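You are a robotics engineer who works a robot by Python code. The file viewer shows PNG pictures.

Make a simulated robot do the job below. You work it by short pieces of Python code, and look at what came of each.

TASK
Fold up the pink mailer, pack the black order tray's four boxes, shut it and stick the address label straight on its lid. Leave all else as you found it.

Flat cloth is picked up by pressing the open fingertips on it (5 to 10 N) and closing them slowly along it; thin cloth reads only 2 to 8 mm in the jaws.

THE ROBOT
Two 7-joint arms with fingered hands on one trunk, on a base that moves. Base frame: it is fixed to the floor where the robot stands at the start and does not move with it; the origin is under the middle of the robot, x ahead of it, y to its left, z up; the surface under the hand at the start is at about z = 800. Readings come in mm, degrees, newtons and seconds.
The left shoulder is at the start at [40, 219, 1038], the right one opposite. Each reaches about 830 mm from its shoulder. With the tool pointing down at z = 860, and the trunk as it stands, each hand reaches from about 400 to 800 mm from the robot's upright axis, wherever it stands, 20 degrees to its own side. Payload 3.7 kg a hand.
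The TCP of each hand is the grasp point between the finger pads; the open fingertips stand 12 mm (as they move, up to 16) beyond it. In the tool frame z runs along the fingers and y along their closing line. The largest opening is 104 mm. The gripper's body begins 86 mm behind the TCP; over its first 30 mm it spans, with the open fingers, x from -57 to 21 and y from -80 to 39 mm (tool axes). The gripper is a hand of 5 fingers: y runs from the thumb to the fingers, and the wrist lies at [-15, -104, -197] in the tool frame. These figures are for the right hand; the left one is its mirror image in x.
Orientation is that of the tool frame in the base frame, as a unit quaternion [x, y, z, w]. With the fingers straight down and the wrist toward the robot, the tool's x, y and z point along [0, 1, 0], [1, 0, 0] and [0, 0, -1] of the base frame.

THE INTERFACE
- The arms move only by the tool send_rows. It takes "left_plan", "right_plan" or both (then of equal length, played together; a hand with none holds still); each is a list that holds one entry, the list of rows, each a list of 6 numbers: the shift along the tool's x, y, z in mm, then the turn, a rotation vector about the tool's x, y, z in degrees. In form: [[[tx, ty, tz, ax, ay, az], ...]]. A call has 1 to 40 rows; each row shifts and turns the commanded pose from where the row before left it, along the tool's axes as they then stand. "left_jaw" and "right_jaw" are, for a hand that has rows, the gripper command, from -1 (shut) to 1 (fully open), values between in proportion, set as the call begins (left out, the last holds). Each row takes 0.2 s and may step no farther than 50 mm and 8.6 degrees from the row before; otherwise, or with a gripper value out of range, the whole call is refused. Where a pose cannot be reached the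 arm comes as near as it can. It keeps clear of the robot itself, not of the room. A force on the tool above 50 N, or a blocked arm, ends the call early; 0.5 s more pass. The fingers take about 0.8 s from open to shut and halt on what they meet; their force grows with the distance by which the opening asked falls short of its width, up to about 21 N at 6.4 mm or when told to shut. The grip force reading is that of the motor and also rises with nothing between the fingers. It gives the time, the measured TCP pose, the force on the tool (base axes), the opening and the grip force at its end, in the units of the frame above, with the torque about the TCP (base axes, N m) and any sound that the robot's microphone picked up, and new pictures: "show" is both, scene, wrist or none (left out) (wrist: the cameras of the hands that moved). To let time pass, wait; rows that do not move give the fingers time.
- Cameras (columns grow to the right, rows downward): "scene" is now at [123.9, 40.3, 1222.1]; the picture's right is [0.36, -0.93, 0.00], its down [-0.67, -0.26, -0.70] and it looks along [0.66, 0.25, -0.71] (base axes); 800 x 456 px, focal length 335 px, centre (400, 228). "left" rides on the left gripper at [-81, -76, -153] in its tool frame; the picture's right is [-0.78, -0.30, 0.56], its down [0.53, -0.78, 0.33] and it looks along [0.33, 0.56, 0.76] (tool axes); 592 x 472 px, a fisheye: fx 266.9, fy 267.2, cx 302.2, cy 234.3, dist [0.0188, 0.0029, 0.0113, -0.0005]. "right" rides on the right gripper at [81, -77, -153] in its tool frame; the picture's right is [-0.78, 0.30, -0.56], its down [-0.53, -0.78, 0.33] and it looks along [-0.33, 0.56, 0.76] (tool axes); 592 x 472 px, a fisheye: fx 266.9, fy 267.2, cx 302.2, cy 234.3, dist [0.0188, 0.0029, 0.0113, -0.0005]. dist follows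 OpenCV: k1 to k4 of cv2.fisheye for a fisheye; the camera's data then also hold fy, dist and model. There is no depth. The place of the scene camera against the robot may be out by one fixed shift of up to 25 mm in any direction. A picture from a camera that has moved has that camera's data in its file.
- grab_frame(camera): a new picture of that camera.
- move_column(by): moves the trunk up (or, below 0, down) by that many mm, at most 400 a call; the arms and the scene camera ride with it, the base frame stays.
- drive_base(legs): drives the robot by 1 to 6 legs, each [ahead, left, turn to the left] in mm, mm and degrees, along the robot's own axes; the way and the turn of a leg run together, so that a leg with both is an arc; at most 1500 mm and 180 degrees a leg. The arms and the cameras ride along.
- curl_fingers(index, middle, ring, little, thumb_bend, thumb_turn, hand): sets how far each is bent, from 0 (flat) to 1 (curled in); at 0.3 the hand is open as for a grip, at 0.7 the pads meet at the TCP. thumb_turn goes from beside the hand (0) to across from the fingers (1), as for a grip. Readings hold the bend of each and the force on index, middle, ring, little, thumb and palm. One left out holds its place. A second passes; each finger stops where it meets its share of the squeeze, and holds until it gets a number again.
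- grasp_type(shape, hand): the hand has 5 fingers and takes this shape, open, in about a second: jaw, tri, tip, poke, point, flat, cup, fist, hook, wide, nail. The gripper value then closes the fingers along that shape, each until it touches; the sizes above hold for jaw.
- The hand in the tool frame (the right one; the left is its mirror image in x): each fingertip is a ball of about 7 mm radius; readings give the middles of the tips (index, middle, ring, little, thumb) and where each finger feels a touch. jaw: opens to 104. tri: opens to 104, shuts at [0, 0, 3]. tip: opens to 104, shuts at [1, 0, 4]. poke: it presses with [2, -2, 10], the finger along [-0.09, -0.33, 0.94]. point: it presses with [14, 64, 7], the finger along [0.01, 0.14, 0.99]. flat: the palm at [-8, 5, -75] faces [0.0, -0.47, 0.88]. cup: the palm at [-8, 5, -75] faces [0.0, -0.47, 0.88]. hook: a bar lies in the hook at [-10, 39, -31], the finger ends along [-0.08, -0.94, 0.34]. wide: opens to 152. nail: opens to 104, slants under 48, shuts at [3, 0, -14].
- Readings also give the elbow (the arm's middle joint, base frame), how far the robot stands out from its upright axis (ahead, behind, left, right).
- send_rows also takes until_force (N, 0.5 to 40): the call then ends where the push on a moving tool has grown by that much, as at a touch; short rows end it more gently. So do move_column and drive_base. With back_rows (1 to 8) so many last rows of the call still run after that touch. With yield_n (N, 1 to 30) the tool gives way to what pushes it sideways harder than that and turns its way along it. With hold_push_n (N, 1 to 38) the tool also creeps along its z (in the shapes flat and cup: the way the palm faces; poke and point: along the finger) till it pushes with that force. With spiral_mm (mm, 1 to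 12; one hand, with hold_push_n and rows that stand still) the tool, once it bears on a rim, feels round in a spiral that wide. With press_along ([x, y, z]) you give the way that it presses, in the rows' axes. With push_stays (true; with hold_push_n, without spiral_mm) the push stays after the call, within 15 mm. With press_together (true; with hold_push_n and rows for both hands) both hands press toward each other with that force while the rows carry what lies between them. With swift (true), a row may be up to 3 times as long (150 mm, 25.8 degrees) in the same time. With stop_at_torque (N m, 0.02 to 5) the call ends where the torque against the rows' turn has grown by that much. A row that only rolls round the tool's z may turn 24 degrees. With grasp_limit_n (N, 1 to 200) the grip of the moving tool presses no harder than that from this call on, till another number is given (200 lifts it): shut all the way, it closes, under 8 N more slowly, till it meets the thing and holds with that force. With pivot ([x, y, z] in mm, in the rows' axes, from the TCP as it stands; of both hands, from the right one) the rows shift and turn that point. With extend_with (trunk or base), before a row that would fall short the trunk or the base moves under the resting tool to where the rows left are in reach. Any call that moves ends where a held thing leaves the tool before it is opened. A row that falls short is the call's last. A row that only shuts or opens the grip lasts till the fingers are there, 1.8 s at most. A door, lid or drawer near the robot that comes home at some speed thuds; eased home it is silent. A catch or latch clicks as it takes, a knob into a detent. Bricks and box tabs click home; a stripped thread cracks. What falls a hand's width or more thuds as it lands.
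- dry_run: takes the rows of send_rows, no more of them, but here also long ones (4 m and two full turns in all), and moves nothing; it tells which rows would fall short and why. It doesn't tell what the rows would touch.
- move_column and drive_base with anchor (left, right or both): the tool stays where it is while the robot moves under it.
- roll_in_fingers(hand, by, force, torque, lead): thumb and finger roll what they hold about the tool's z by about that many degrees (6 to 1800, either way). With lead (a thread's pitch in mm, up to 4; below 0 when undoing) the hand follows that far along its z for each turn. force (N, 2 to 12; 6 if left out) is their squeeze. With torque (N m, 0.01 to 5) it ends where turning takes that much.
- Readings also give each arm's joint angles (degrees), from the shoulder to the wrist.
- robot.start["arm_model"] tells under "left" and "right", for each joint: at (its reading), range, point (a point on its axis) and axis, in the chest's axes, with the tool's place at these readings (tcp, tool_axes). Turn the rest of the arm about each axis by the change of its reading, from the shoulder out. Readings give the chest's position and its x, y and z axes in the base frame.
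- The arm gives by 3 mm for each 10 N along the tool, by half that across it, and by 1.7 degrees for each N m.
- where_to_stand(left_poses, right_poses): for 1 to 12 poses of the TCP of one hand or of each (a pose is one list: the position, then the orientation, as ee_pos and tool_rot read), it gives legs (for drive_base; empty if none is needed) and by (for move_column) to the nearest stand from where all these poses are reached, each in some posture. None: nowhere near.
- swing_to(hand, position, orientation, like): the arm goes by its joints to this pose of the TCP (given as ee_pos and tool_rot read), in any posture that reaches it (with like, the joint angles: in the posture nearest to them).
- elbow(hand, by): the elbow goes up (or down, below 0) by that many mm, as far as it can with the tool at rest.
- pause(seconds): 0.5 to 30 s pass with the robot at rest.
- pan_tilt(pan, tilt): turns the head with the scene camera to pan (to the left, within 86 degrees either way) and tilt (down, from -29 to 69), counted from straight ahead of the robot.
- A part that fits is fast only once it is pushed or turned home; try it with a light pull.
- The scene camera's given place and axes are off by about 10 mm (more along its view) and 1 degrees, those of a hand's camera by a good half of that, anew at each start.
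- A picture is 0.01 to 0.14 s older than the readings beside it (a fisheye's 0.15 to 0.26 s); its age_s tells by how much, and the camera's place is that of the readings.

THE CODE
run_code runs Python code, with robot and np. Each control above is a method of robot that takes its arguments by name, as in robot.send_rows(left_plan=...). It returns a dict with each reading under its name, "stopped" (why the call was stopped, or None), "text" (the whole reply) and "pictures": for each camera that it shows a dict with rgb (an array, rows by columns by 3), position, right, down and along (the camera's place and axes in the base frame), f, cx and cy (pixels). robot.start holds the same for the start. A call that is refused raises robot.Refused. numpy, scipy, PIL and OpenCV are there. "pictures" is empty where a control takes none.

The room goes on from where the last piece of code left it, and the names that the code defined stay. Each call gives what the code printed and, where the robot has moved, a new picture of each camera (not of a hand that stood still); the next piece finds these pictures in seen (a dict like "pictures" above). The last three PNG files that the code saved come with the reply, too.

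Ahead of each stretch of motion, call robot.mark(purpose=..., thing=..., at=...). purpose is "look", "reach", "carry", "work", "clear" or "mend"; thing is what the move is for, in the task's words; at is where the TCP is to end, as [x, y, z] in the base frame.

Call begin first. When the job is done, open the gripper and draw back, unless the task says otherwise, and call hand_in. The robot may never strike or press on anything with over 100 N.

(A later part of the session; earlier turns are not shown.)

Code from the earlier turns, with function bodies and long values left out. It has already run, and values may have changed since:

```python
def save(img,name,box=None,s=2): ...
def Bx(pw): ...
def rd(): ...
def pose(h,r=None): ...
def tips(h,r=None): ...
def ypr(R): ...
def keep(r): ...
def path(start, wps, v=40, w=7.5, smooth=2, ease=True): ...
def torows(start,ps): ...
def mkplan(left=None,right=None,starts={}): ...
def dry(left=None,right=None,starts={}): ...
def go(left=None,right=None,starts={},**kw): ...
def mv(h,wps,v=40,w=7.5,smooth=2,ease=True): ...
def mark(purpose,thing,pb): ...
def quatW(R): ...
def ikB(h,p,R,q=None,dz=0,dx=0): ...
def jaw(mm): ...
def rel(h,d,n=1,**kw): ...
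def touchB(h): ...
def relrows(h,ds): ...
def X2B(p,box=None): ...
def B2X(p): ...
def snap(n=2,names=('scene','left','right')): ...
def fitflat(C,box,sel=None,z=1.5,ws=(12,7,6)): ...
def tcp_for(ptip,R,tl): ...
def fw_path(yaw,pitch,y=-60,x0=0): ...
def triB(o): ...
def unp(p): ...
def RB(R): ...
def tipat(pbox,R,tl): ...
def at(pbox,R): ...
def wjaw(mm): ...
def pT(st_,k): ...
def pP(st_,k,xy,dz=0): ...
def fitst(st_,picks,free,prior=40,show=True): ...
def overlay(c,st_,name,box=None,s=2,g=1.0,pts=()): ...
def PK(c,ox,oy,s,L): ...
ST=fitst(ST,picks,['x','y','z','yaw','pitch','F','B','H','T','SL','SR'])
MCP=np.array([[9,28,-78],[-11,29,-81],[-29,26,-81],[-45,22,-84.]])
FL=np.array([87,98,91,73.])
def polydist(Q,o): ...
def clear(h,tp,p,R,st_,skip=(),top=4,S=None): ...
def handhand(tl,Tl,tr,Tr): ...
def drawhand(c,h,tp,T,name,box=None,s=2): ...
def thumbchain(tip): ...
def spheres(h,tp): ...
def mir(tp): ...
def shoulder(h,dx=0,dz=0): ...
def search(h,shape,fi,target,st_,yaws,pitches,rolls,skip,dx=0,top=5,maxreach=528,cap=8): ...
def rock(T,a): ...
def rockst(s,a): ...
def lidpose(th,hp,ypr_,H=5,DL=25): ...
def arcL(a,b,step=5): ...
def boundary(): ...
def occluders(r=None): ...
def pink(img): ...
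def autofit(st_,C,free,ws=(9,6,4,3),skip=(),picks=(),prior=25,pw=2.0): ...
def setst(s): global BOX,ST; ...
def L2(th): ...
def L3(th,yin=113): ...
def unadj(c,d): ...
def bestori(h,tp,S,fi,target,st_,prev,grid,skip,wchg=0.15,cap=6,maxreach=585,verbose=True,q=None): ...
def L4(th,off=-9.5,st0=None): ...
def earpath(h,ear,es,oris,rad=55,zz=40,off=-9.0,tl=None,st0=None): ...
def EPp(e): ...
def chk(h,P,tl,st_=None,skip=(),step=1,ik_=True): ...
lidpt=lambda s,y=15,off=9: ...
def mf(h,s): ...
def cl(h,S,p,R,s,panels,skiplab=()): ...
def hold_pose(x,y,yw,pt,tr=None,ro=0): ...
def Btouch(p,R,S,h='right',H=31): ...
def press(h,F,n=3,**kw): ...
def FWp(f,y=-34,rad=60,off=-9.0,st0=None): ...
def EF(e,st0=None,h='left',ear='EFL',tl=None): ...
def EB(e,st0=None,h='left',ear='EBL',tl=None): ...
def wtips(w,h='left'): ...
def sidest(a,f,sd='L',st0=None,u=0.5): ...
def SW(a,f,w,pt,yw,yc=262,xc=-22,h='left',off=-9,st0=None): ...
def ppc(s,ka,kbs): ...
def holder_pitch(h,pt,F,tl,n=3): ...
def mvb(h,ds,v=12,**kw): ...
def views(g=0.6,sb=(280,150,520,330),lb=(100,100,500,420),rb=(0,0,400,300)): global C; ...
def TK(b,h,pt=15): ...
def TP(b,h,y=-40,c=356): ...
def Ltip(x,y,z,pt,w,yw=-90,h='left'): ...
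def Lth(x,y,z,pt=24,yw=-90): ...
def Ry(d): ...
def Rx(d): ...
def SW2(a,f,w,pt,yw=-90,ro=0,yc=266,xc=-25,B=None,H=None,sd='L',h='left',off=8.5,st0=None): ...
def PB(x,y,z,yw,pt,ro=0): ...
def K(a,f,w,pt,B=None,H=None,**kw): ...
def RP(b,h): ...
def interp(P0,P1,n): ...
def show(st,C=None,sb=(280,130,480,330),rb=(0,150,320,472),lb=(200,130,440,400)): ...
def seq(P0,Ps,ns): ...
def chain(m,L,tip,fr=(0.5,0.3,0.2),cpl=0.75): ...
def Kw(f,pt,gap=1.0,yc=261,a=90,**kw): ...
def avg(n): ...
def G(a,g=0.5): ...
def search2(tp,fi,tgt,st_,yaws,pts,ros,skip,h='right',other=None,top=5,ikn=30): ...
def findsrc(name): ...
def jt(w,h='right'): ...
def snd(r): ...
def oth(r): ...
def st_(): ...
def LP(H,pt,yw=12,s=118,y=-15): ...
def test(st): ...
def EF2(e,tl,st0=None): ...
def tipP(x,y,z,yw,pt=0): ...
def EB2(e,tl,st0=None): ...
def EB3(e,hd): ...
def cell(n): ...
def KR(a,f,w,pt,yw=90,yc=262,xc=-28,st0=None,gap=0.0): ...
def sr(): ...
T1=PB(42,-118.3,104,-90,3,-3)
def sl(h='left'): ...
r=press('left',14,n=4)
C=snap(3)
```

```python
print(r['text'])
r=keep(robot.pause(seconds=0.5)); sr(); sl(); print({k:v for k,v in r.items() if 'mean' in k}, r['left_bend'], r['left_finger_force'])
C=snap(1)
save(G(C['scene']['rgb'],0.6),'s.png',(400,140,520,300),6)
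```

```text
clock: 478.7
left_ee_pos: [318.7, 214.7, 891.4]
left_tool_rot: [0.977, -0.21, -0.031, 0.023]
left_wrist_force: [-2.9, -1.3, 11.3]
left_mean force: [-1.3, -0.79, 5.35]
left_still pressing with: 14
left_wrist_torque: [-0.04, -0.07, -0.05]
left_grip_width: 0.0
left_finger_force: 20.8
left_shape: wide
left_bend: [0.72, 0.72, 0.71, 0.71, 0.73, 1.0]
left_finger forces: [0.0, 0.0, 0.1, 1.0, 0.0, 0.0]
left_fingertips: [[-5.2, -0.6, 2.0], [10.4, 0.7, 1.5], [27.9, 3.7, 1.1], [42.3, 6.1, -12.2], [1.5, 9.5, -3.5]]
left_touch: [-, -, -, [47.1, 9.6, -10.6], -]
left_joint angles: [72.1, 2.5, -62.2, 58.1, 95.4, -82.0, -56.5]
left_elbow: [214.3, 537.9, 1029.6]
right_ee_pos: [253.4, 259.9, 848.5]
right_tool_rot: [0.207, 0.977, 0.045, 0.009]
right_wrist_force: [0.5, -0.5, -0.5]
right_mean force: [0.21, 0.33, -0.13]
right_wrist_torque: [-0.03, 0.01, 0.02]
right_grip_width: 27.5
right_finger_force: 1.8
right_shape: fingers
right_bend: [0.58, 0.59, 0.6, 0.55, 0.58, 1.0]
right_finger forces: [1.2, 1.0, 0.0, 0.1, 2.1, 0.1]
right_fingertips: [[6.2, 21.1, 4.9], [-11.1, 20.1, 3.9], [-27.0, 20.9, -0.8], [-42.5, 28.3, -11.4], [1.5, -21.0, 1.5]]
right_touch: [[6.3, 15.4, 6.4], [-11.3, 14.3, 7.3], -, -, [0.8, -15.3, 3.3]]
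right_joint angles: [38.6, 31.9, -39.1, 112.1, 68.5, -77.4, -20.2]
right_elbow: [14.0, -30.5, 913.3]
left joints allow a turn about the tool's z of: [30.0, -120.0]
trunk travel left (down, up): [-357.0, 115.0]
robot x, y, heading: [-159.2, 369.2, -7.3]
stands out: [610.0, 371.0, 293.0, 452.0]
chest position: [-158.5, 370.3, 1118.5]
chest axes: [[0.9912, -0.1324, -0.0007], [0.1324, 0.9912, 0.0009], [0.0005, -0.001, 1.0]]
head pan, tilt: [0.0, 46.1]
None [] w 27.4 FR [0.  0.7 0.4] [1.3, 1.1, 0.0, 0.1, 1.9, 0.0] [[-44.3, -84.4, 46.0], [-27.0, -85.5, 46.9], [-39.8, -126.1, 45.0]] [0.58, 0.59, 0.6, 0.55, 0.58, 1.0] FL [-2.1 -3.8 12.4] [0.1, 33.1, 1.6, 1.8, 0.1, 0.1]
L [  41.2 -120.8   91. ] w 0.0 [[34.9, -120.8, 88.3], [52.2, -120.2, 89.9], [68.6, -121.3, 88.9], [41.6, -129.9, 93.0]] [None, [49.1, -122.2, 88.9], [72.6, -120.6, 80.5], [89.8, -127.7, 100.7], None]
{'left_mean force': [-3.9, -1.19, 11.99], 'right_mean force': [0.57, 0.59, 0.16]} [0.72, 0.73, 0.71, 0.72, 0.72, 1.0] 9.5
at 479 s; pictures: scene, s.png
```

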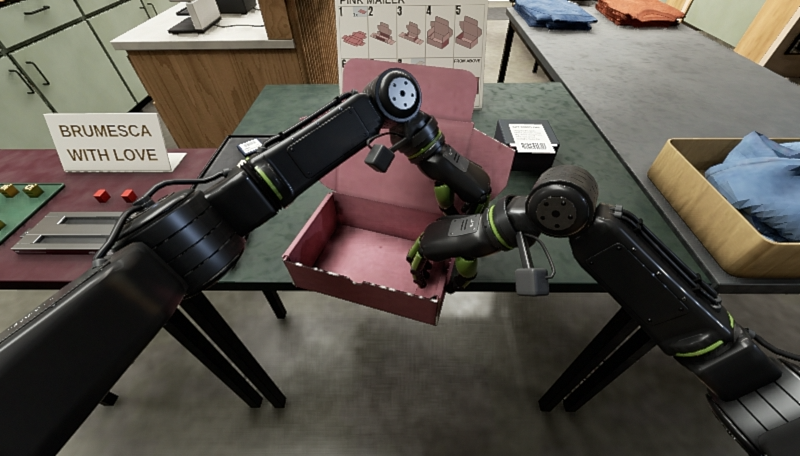

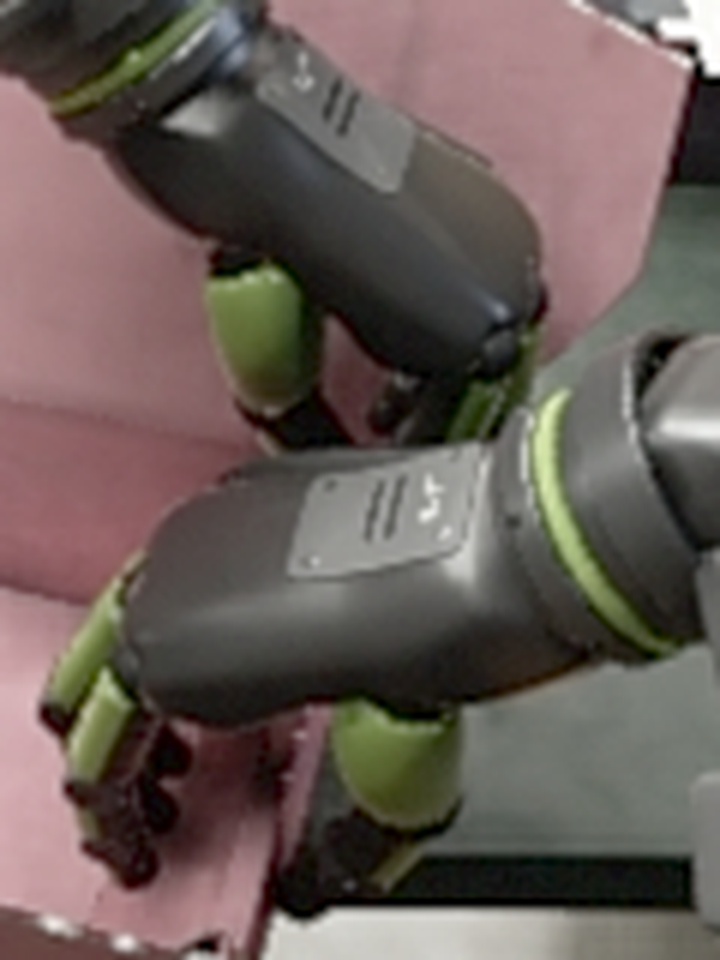

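```python
r=press('left',26,n=4); sr(); sl(); print(r.get('left_mean force'))
C=snap(2); save(G(C['right']['rgb'],0.6),'r0.png',(215,200,315,300),9)
pL=B2X(pose('left')[0])
if pL[2]>83 and pL[1]>-126:
    mark('work','press the right inner wall home',pose('right')[0])
    r=keep(robot.curl_fingers(hand='right',index=0.68,middle=0.68,ring=0.68,little=0.6)); sr(); sl()
C=snap(2)
overlay(dict(C['left'],rgb=G(C['left']['rgb'],0.6)),None,'l.png',(220,180,480,380),4)
save(G(C['right']['rgb'],0.6),'r.png',(215,200,315,300),9)
```

```text
stopped in row 2 (right hand): the held thing left the tool; the commanded pose is now the measured one ['stopped in row 2 (right hand): the held thing left the tool; the commanded pose is now the measured one'] w 31.4 FR [-0.5  0.9  2. ] [0.2, 1.5, 0.0, 0.0, 0.1, 0.0] [[-43.1, -87.6, 46.2], [-26.9, -87.5, 45.2], [-37.0, -131.6, 43.2]] [0.61, 0.61, 0.6, 0.55, 0.57, 1.0] FL [-1.   0.3  4.2] [0.1, 0.0, 0.0, 0.2, 0.0, 0.1]
L [  42.7 -120.8   90.3] w 0.0 [[37.3, -121.5, 87.5], [53.5, -121.3, 88.1], [69.8, -122.6, 89.2], [43.2, -129.9, 92.3]] [None, None, None, [91.4, -130.4, 99.4], None]
[-3.17, -0.79, 15.53]
None [] w 20.7 FR [ 1.  -1.4  1.9] [2.1, 0.9, 0.2, 0.1, 4.7, 0.1] [[-43.9, -96.8, 47.7], [-24.2, -95.7, 45.8], [-37.7, -131.1, 44.5]] [0.68, 0.66, 0.69, 0.6, 0.58, 1.0] FL [-1.2  1.5  3.8] [0.0, 0.1, 0.0, 0.1, 0.1, 0.0]
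L [  41.9 -121.1   91.6] w 0.0 [[38.0, -119.7, 89.9], [53.8, -121.5, 89.1], [68.0, -121.7, 91.4], [45.1, -130.8, 94.8]] []
at 482 s; pictures: scene, right, r0.png, l.png, r.png
```

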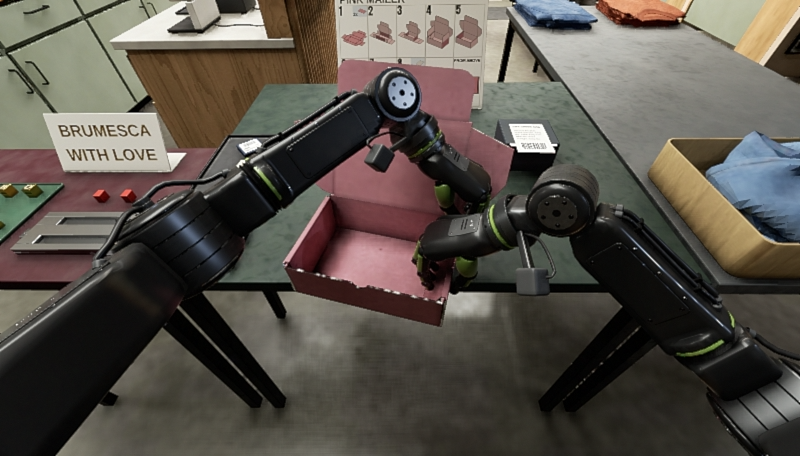

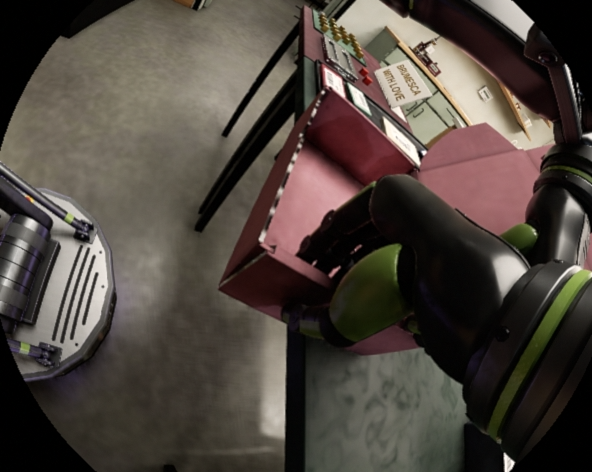

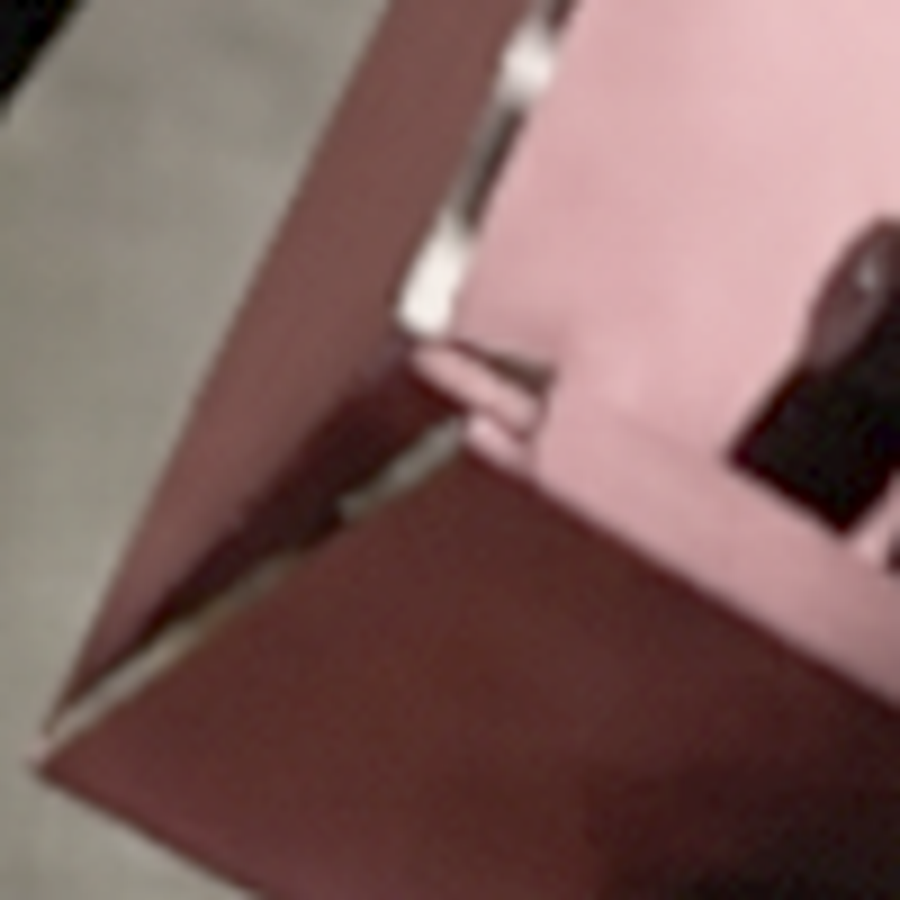

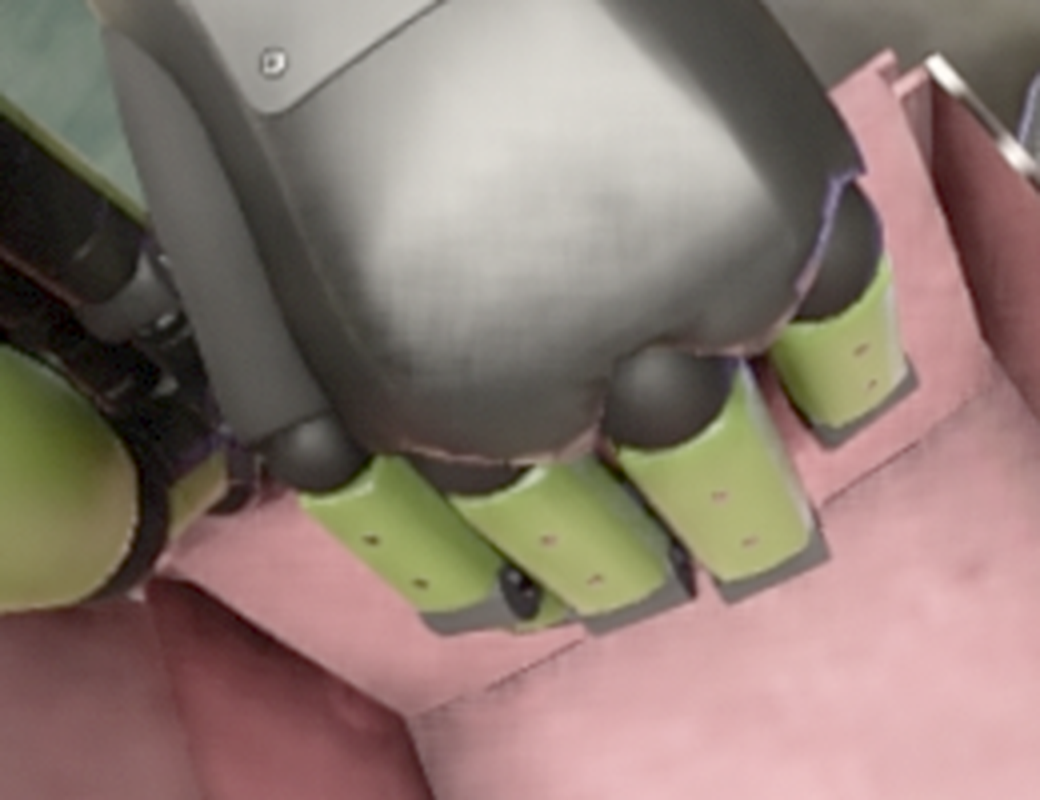

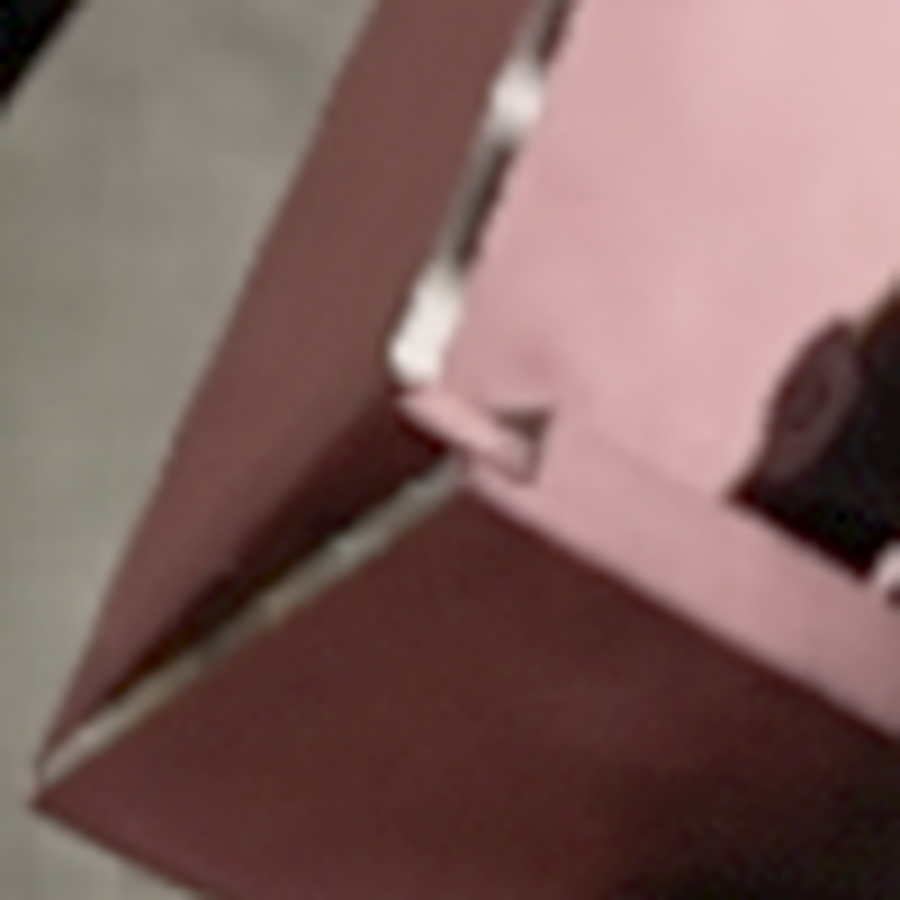

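```python
mark('work','press the top of the right side wall down',pose('left')[0])
r=keep(robot.curl_fingers(hand='left',index=0.71,middle=0.71,ring=0.70,little=0.85,thumb_bend=0.5)); sr(); sl()
r=press('left',22,n=5); sr(); sl(); print(r.get('left_mean force'))
C=snap(3)
overlay(dict(C['left'],rgb=G(C['left']['rgb'],0.6)),None,'l.png',(220,180,480,380),4)
save(G(C['right']['rgb'],0.6),'r.png',(215,200,315,300),9)
```

```text
None [] w 20.0 FR [-0.2 -1.5  0.4] [2.1, 0.8, 0.0, 0.0, 4.0, 0.0] [[-43.8, -96.3, 47.4], [-24.1, -95.1, 45.4], [-36.7, -129.0, 43.7]] [0.68, 0.66, 0.69, 0.6, 0.59, 1.0] FL [-0.3  0.4  0.9] [0.0, 0.0, 0.0, 0.1, 0.0, 0.0]
L [  41.7 -119.6   89.3] w 0.0 [[35.4, -115.6, 90.7], [52.9, -118.6, 87.5], [67.9, -126.7, 87.8], [42.8, -126.2, 95.2]] []
None [] w 18.6 FR [1.2 0.2 0.4] [2.0, 0.8, 0.0, 0.0, 3.1, 0.1] [[-45.5, -99.5, 45.2], [-25.8, -97.1, 44.0], [-38.5, -130.9, 42.1]] [0.68, 0.66, 0.69, 0.6, 0.59, 1.0] FL [-1.5 -1.5 19.5] [0.0, 0.0, 0.1, 0.0, 0.0, 0.0]
L [  41.5 -123.1   84.6] w 0.0 [[36.4, -115.6, 88.0], [52.1, -118.5, 87.1], [67.7, -130.2, 83.2], [42.8, -125.8, 91.7]] []
[-1.71, -0.12, 15.48]
at 484 s; pictures: scene, left, l.png, r.png
```

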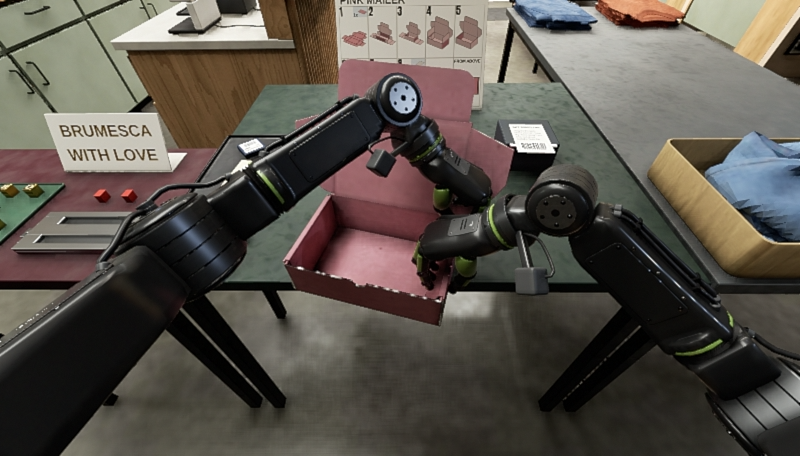

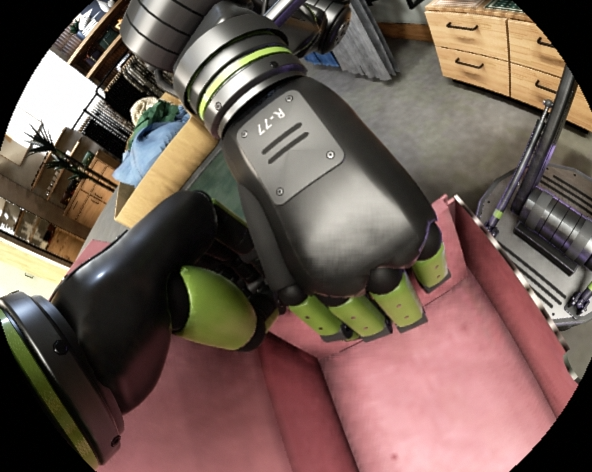

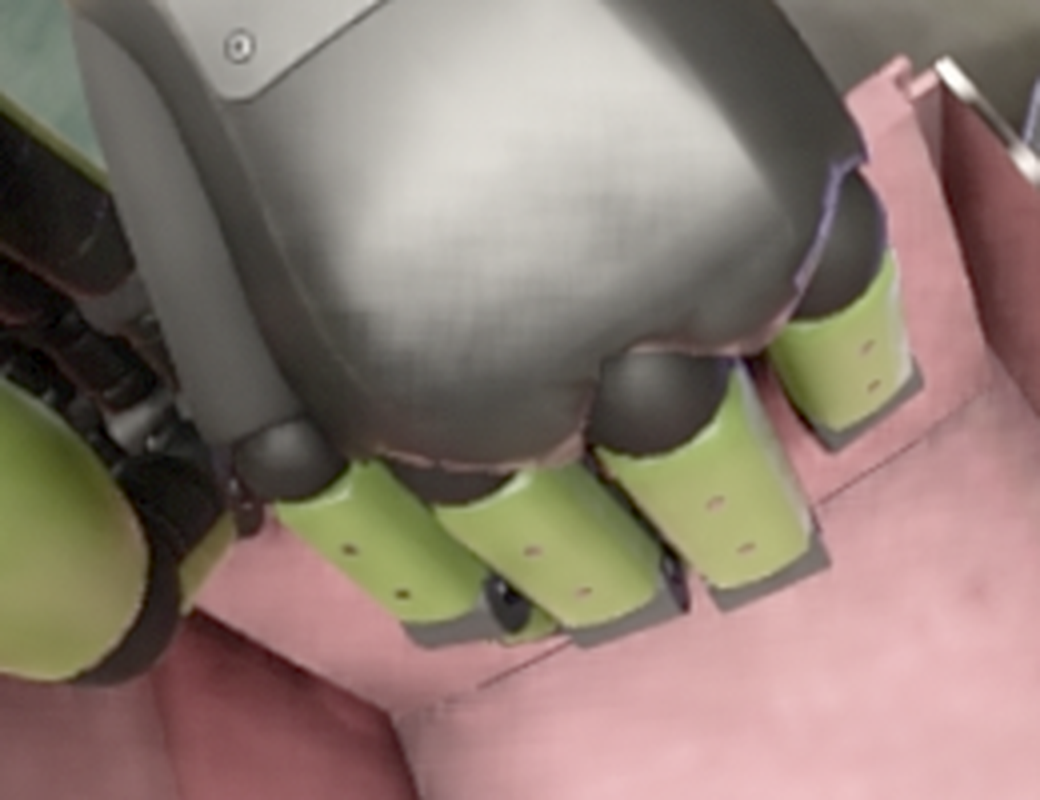

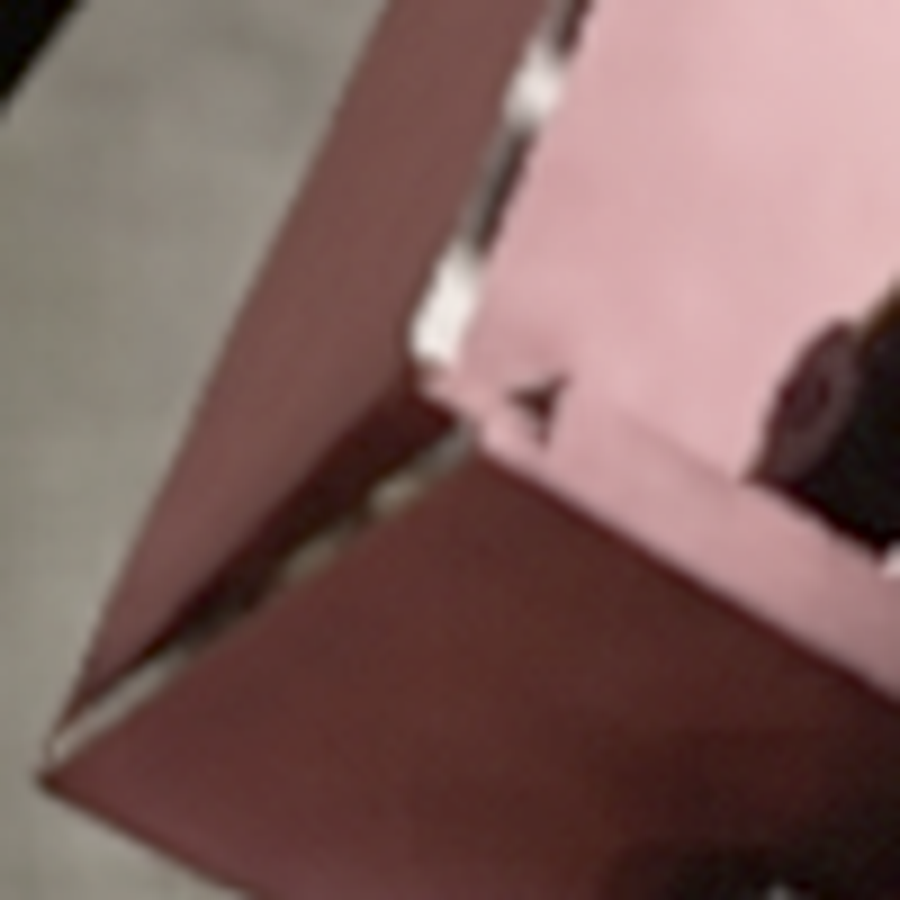

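```python
print([l for l in r['text'].split('\n') if 'still' in l])
mark('work','press the right inner wall home',pose('right')[0])
r=keep(robot.curl_fingers(hand='right',index=0.80,middle=0.80,ring=0.80,thumb_bend=0.62)); sr(); sl(); sl('right')
C=snap(3)
overlay(dict(C['left'],rgb=G(C['left']['rgb'],0.6)),None,'l.png',(220,180,480,380),4)
save(G(C['right']['rgb'],0.6),'r.png',(215,200,315,300),9)
```

```text
['left_still pressing with: 22']
None [] w 15.2 FR [ 2.6  0.7 -0.2] [3.7, 4.8, 8.3, 0.1, 17.0, 0.1] [[-44.0, -101.5, 46.5], [-28.6, -99.4, 45.7], [-38.9, -130.1, 43.4]] [0.7, 0.7, 0.71, 0.6, 0.6, 1.0] FL [-3.4 -4.1 22.8] [0.0, 0.0, 0.1, 0.1, 0.0, 0.0]
L [  39.9 -125.1   84. ] w 0.0 [[35.4, -116.6, 87.3], [49.9, -120.5, 86.6], [66.0, -132.3, 82.7], [41.1, -127.9, 91.1]] []
R [ -38.5 -107.6   49. ] w 15.2 [[-44.0, -101.5, 46.5], [-28.6, -99.4, 45.7], [-10.8, -102.8, 51.5], [-38.9, -130.1, 43.4]] [[-44.9, -105.8, 45.0], [-28.9, -104.9, 44.6], [-11.1, -106.5, 49.8], None, [-38.7, -126.1, 43.2]]
at 485 s; pictures: scene, right, l.png, r.png
```

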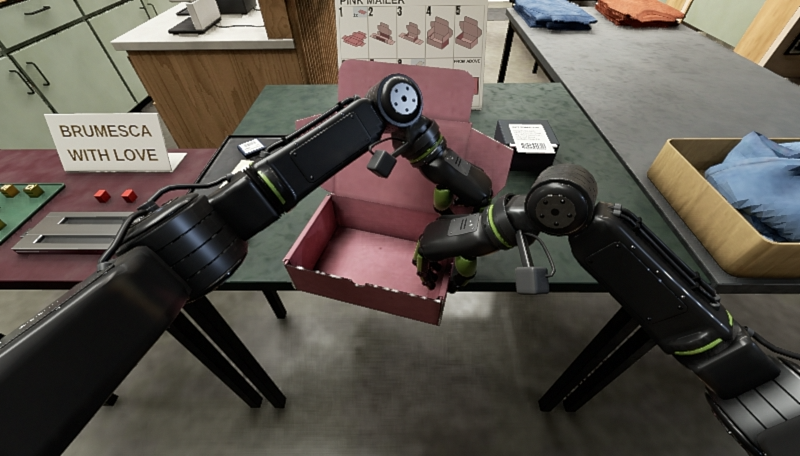

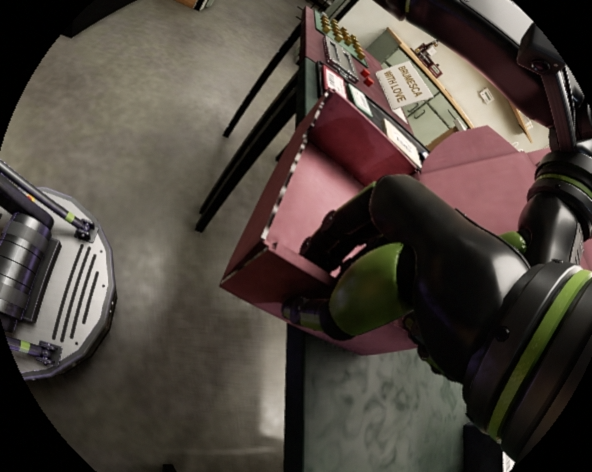

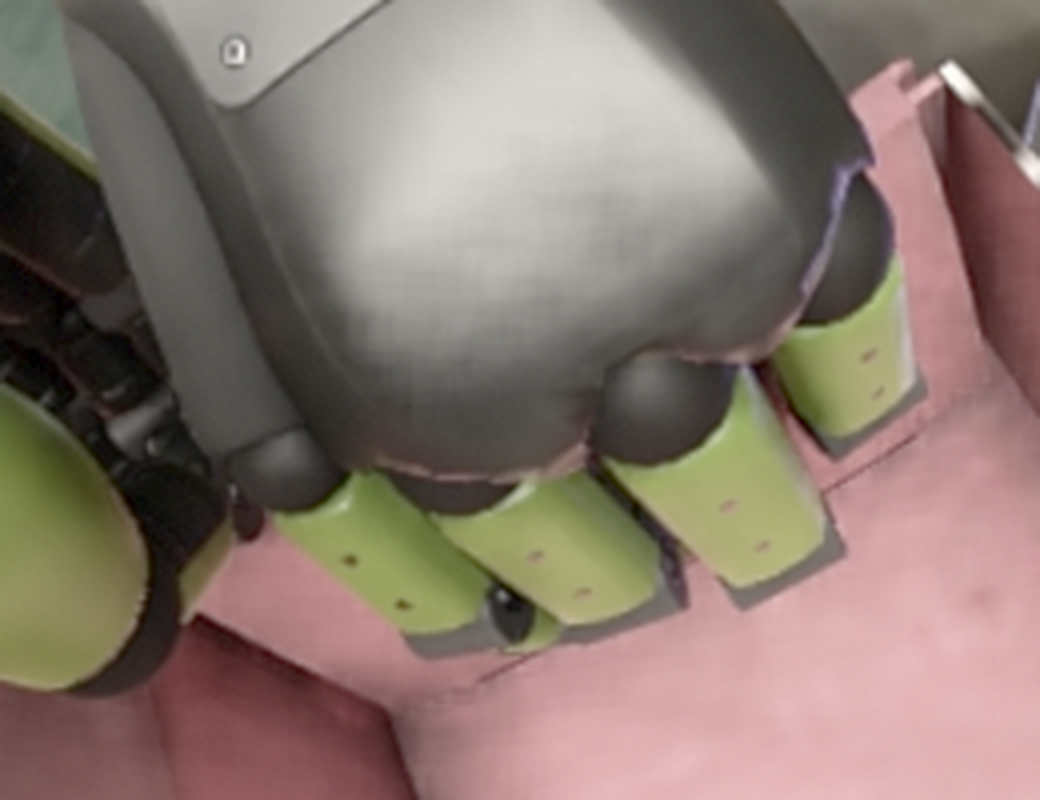

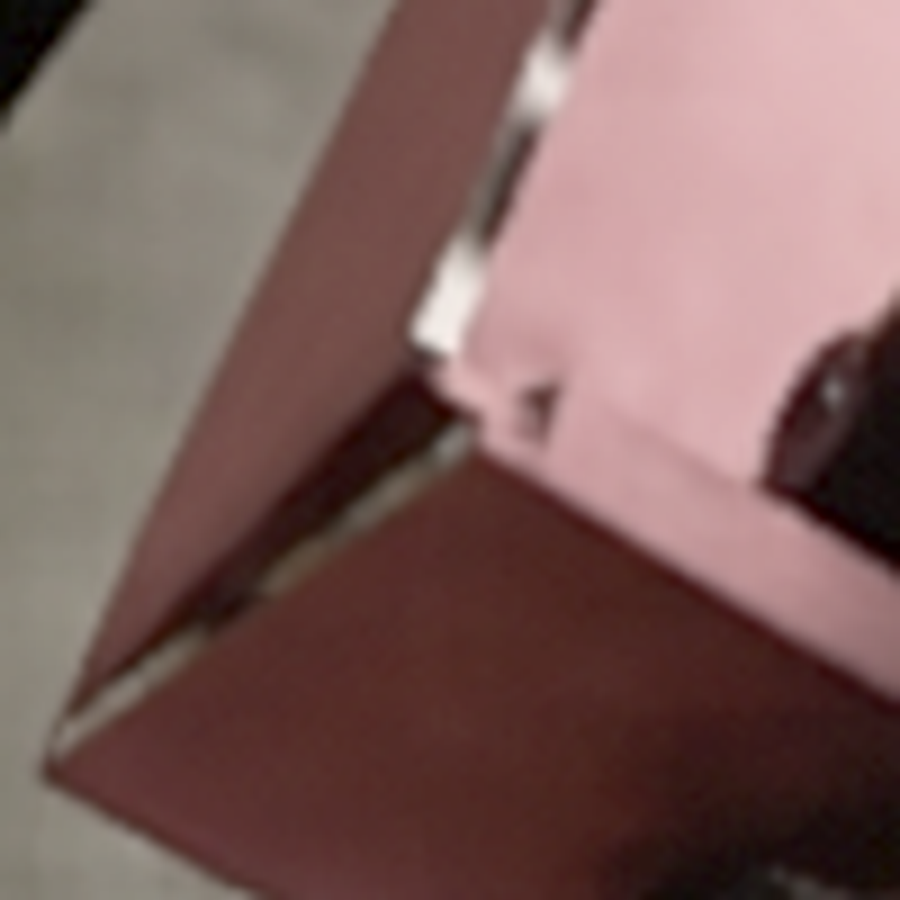

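```python
fistR=np.array([[5,-8,-55],[-10.8,-10.8,-54.4],[-24.3,-10.5,-62.5],[-36.1,-9,-67.8],[0,-55,2.]])
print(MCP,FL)
for i in range(4): print(np.round(chain(MCP[i],FL[i],fistR[i]),1).tolist())
print(findsrc('chain')[-1][1])
C=snap(4)
save(G(C['scene']['rgb'],0.7),'s.png',(270,130,560,350),3.6)
save(G(C['left']['rgb'],0.7),'l.png',(240,170,592,472),3)
save(G(C['right']['rgb'],0.6),'r.png',(180,60,460,380),3.2)
```

```text
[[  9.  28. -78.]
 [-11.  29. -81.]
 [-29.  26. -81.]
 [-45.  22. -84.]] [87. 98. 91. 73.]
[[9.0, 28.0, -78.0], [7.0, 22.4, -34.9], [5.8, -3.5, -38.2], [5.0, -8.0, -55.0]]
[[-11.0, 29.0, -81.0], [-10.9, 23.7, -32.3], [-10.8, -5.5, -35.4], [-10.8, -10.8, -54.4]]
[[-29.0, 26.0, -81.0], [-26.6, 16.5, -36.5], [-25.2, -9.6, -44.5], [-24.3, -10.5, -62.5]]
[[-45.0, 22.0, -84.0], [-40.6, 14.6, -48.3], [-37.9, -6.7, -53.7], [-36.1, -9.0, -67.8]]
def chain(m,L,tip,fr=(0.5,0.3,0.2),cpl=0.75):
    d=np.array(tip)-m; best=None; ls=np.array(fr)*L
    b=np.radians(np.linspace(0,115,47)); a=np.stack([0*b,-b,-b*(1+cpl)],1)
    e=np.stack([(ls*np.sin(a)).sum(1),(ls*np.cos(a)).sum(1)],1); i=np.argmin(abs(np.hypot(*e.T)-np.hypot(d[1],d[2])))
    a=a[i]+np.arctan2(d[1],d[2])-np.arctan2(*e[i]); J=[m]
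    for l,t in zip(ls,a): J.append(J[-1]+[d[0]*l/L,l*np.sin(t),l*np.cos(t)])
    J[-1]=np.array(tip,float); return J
at 485 s; pictures: s.png, l.png, r.png
```

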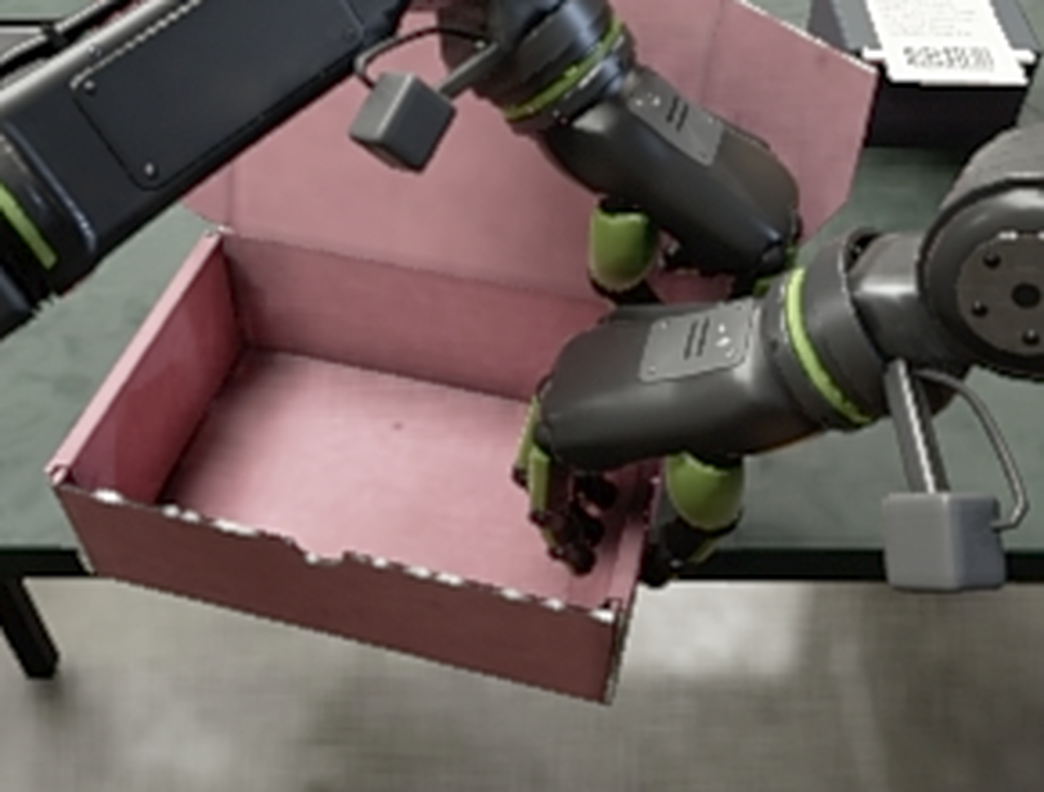

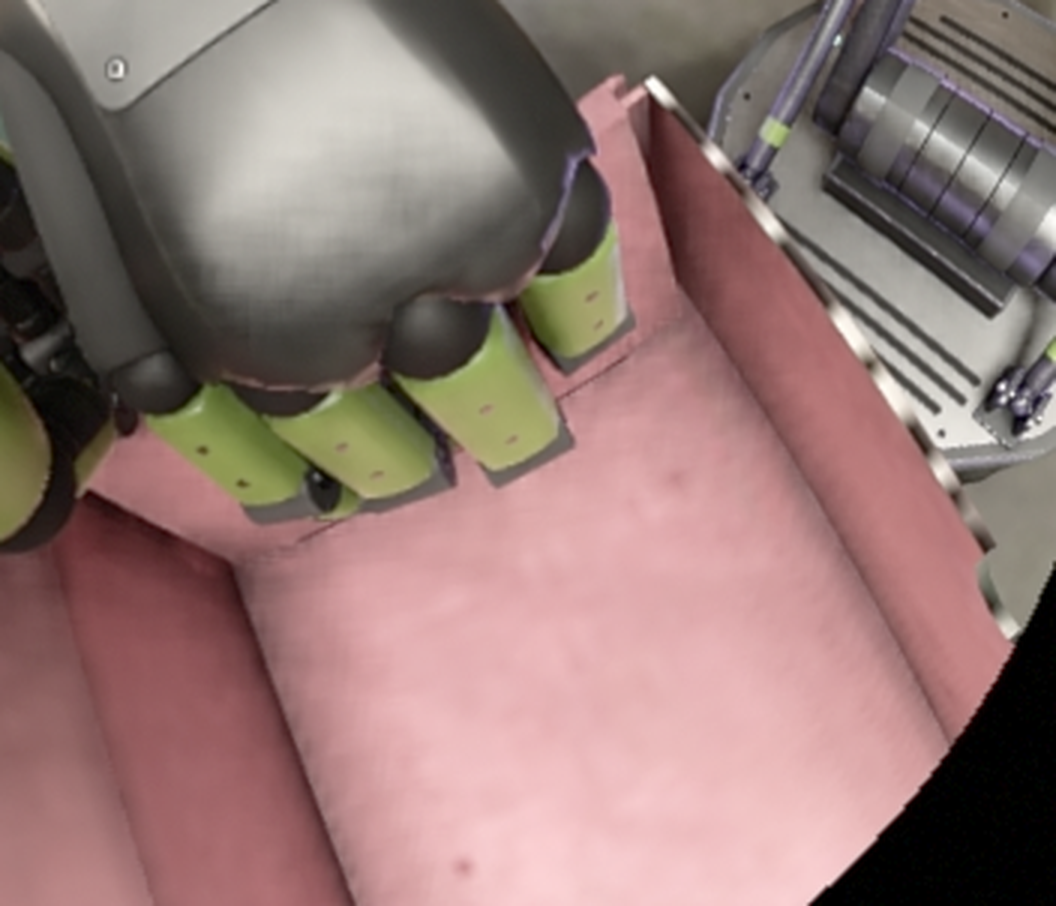

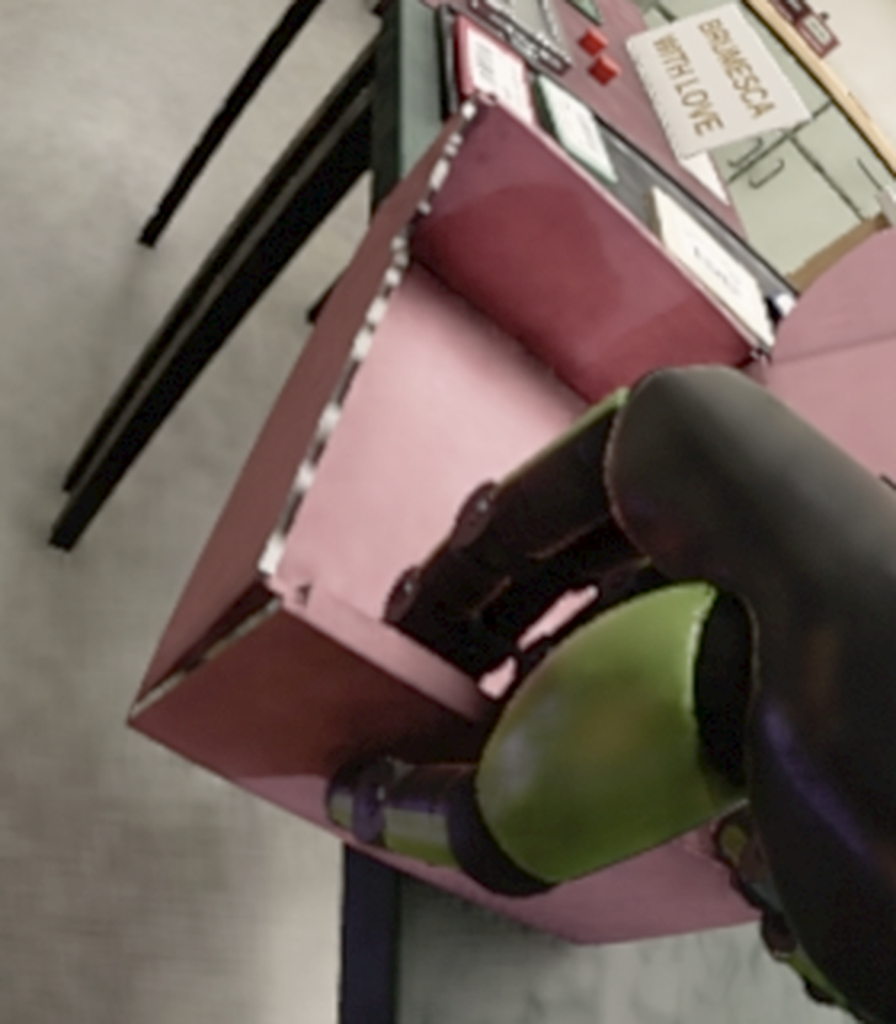

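```python
pk=PK(C['scene'],270,130,3.6,[('F',(-80,-121),(608,702)),('F',(-158.8,-121),(614,620)),('F',(-158.8,121),(57,484)),('DR',(284.5,-182.8),(876,70)),('F',(-80,121),(92,572)),('B',(159.3,121),(214,232)),('B',(80,116),(246,345))])
pk+=PK(C['left'],240,170,3,[('F',(-158.8,-121),(650,82))])
pk+=PK(C['right'],180,60,3.2,[('F',(-80,-121),(130,720)),('SR',(81.3,-123.5),(583,943)),('F',(-158.8,-121),(268,568)),('SR',(-81.3,-203.3),(283,600)),('F',(-158.8,121),(477,98))])
s2=fitst(dict(ST,UR=50,IR=113),pk,['x','y','yaw','F','B','H','SR'])
setst(s2)
fistL=fistR*[-1,1,1]
tR=np.array(rd()['right_fingertips']); TR=pose('right'); tR2=wtips(6,'right'); TR2=PB(-39,-119,34,90,2)
kp=np.array([11,12,-25.])
res=[]
for x in (40,46,52):
  for yw in (-100,-90,-80):
    for pt in (4,10,16):
      for ro in (-10,-5,0):
        R=PB(0,0,0,yw,pt,ro)[1]; p=X2B([x,-119,84])-R@kp
        c=clear('left',fistL,p,R,ST,[(k,['i1','m1','i2','m2','r2']) for k in('UR','IR','SR','EBR')],2); h1=handhand(fistL,(p,R),tR,TR); h2=handhand(fistL,(p,R),tR2,TR2)
        res.append((min(c[0][0],h1[0],h2[0]),x,yw,pt,ro,c,h1,h2))
res.sort(reverse=True)
for o in res[:10]:
    R=PB(0,0,0,*o[2:5])[1]; p=X2B([o[1],-119,84])-R@kp; print(o,B2X(p).round(0),ikB('left',p,R)[1][:18])
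sl(); sl('right')
```

```text
{'x': -172.5, 'y': 44.0, 'yaw': -15.3, 'F': 86.4, 'B': 87.9, 'H': -36.5, 'SR': 89.2} res [1.9 0.4 2.3 0.4 2.4 0.3 0.5 3.3 1.8 0.9 2.2 0.7 2.7]
(-0.2, 52, -100, 16, 0, [(0.6, 'UR', 'r1'), (1.2, 'IR', 'r1')], (-0.2, 'palm', 'palm'), (5.1, 'i1', 'palm')) [  42. -113.   57.] e   0 a  0 mar  26
(-0.3, 52, -100, 4, -5, [(-0.3, 'UR', 'r1'), (0.6, 'IR', 'r1')], (2.0, 'palm', 'palm'), (6.5, 'i1', 'palm')) [  41. -107.   59.] e   0 a  0 mar  23
(-0.4, 52, -80, 16, -5, [(-0.4, 'IR', 'r1'), (-0.4, 'UR', 'r1')], (1.7, 'palm', 'palm'), (9.0, 'i1', 'palm')) [  38. -116.   58.] e   0 a  0 mar  34
(-0.6, 52, -100, 10, -5, [(-0.6, 'UR', 'r1'), (0.3, 'IR', 'r1')], (2.9, 'palm', 'palm'), (7.6, 'i1', 'palm')) [  40. -110.   58.] e   0 a  0 mar  23
(-0.8, 52, -90, 4, 0, [(0.0, 'UR', 'r1'), (0.7, 'IR', 'r1')], (-0.8, 'palm', 'palm'), (2.9, 'palm', 'palm')) [  41. -109.   58.] e   0 a  0 mar  30
(-0.8, 52, -100, 16, -5, [(-0.8, 'UR', 'r1'), (-0.1, 'IR', 'r1')], (4.9, 'palm', 'palm'), (9.1, 'i1', 'palm')) [  40. -113.   58.] e   0 a  0 mar  23
(-0.9, 46, -100, 16, -5, [(-0.8, 'UR', 'r1'), (-0.1, 'IR', 'r1')], (-0.9, 'palm', 'palm'), (3.3, 'i1', 'palm')) [  34. -113.   58.] e   0 a  0 mar  25
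(-1.0, 52, -80, 10, -5, [(-1.0, 'UR', 'r1'), (-0.8, 'IR', 'r1')], (3.5, 'palm', 'palm'), (9.6, 'palm', 'palm')) [  38. -114.   58.] e   0 a  0 mar  33
(-1.0, 52, -90, 16, -5, [(-1.0, 'UR', 'r1'), (-0.7, 'IR', 'r1')], (3.7, 'palm', 'palm'), (8.7, 'i1', 'palm')) [  39. -114.   58.] e   0 a  0 mar  29
(-1.2, 52, -90, 10, -5, [(-1.2, 'UR', 'r1'), (-0.7, 'IR', 'r1')], (3.3, 'palm', 'palm'), (8.2, 'i1', 'palm')) [  39. -112.   58.] e   0 a  0 mar  29
L [  42.5 -126.5   84. ] w 0.0 [[38.2, -118.0, 87.3], [52.7, -122.1, 86.6], [68.6, -134.0, 82.7], [43.7, -129.3, 91.1]] []
R [ -35.6 -107.9   49. ] w 15.2 [[-41.0, -101.7, 46.5], [-25.6, -99.8, 45.7], [-7.8, -103.5, 51.5], [-36.3, -130.4, 43.4]] [[-42.0, -106.0, 45.0], [-26.0, -105.3, 44.6], [-8.2, -107.2, 49.8], None, [-36.1, -126.4, 43.2]]
at 485 s; pictures: none, as the robot has not moved
```

```python
setst(dict(ST,H=-22,UR=80,IR=85))
mark('mend','free the left thumb from the fingers',pose('left')[0]+[0,0,20])
r=rel('left',[0,0,26],n=2); sr(); sl()
r=keep(robot.send_rows(left_plan=[[[0.]*6]*2],left_jaw=wjaw(40))); sr(); sl(); sl('right')
C=snap(3)
overlay(dict(C['left'],rgb=G(C['left']['rgb'],0.6)),None,'l.png',(220,180,480,380),4)
save(G(C['right']['rgb'],0.6),'r.png',(215,200,315,300),9)
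```

```text
None [] w 16.5 FR [-0.4  0.2  2.7] [3.3, 2.6, 2.9, 0.0, 9.4, 0.0] [[-40.7, -101.1, 46.7], [-25.5, -103.3, 46.6], [-36.9, -131.5, 42.6]] [0.7, 0.71, 0.73, 0.6, 0.61, 1.0] FL [-0.3 -0.7 -0.3] [0.0, 0.0, 0.1, 0.1, 0.0, 0.0]
L [  43.8 -123.8   97.1] w 0.0 [[39.5, -115.3, 100.5], [54.9, -120.7, 98.3], [71.7, -131.5, 96.7], [45.1, -126.6, 104.2]] []
None [] w 16.3 FR [ 1.  -0.6  1.3] [4.6, 2.2, 9.5, 0.1, 16.1, 0.0] [[-41.2, -101.2, 46.6], [-24.8, -104.1, 47.8], [-36.0, -132.5, 44.1]] [0.7, 0.71, 0.73, 0.6, 0.56, 1.0] FL [-0.5  0.6  0.8] [0.0, 0.0, 0.0, 0.9, 0.0, 0.0]
L [  44.  -124.2   96.9] w 42.2 [[37.3, -151.6, 94.7], [54.7, -151.1, 94.1], [71.0, -153.8, 97.9], [45.5, -96.1, 93.1]] [None, None, None, [89.7, -157.6, 105.1], None]
R [ -34.7 -107.7   49.6] w 16.3 [[-41.2, -101.2, 46.6], [-24.8, -104.1, 47.8], [-10.9, -109.1, 55.8], [-36.0, -132.5, 44.1]] [[-40.9, -105.4, 46.3], [-25.3, -108.9, 46.7], [-14.4, -112.6, 50.8], None, [-35.2, -127.8, 45.1]]
at 488 s; pictures: scene, left, l.png, r.png
```

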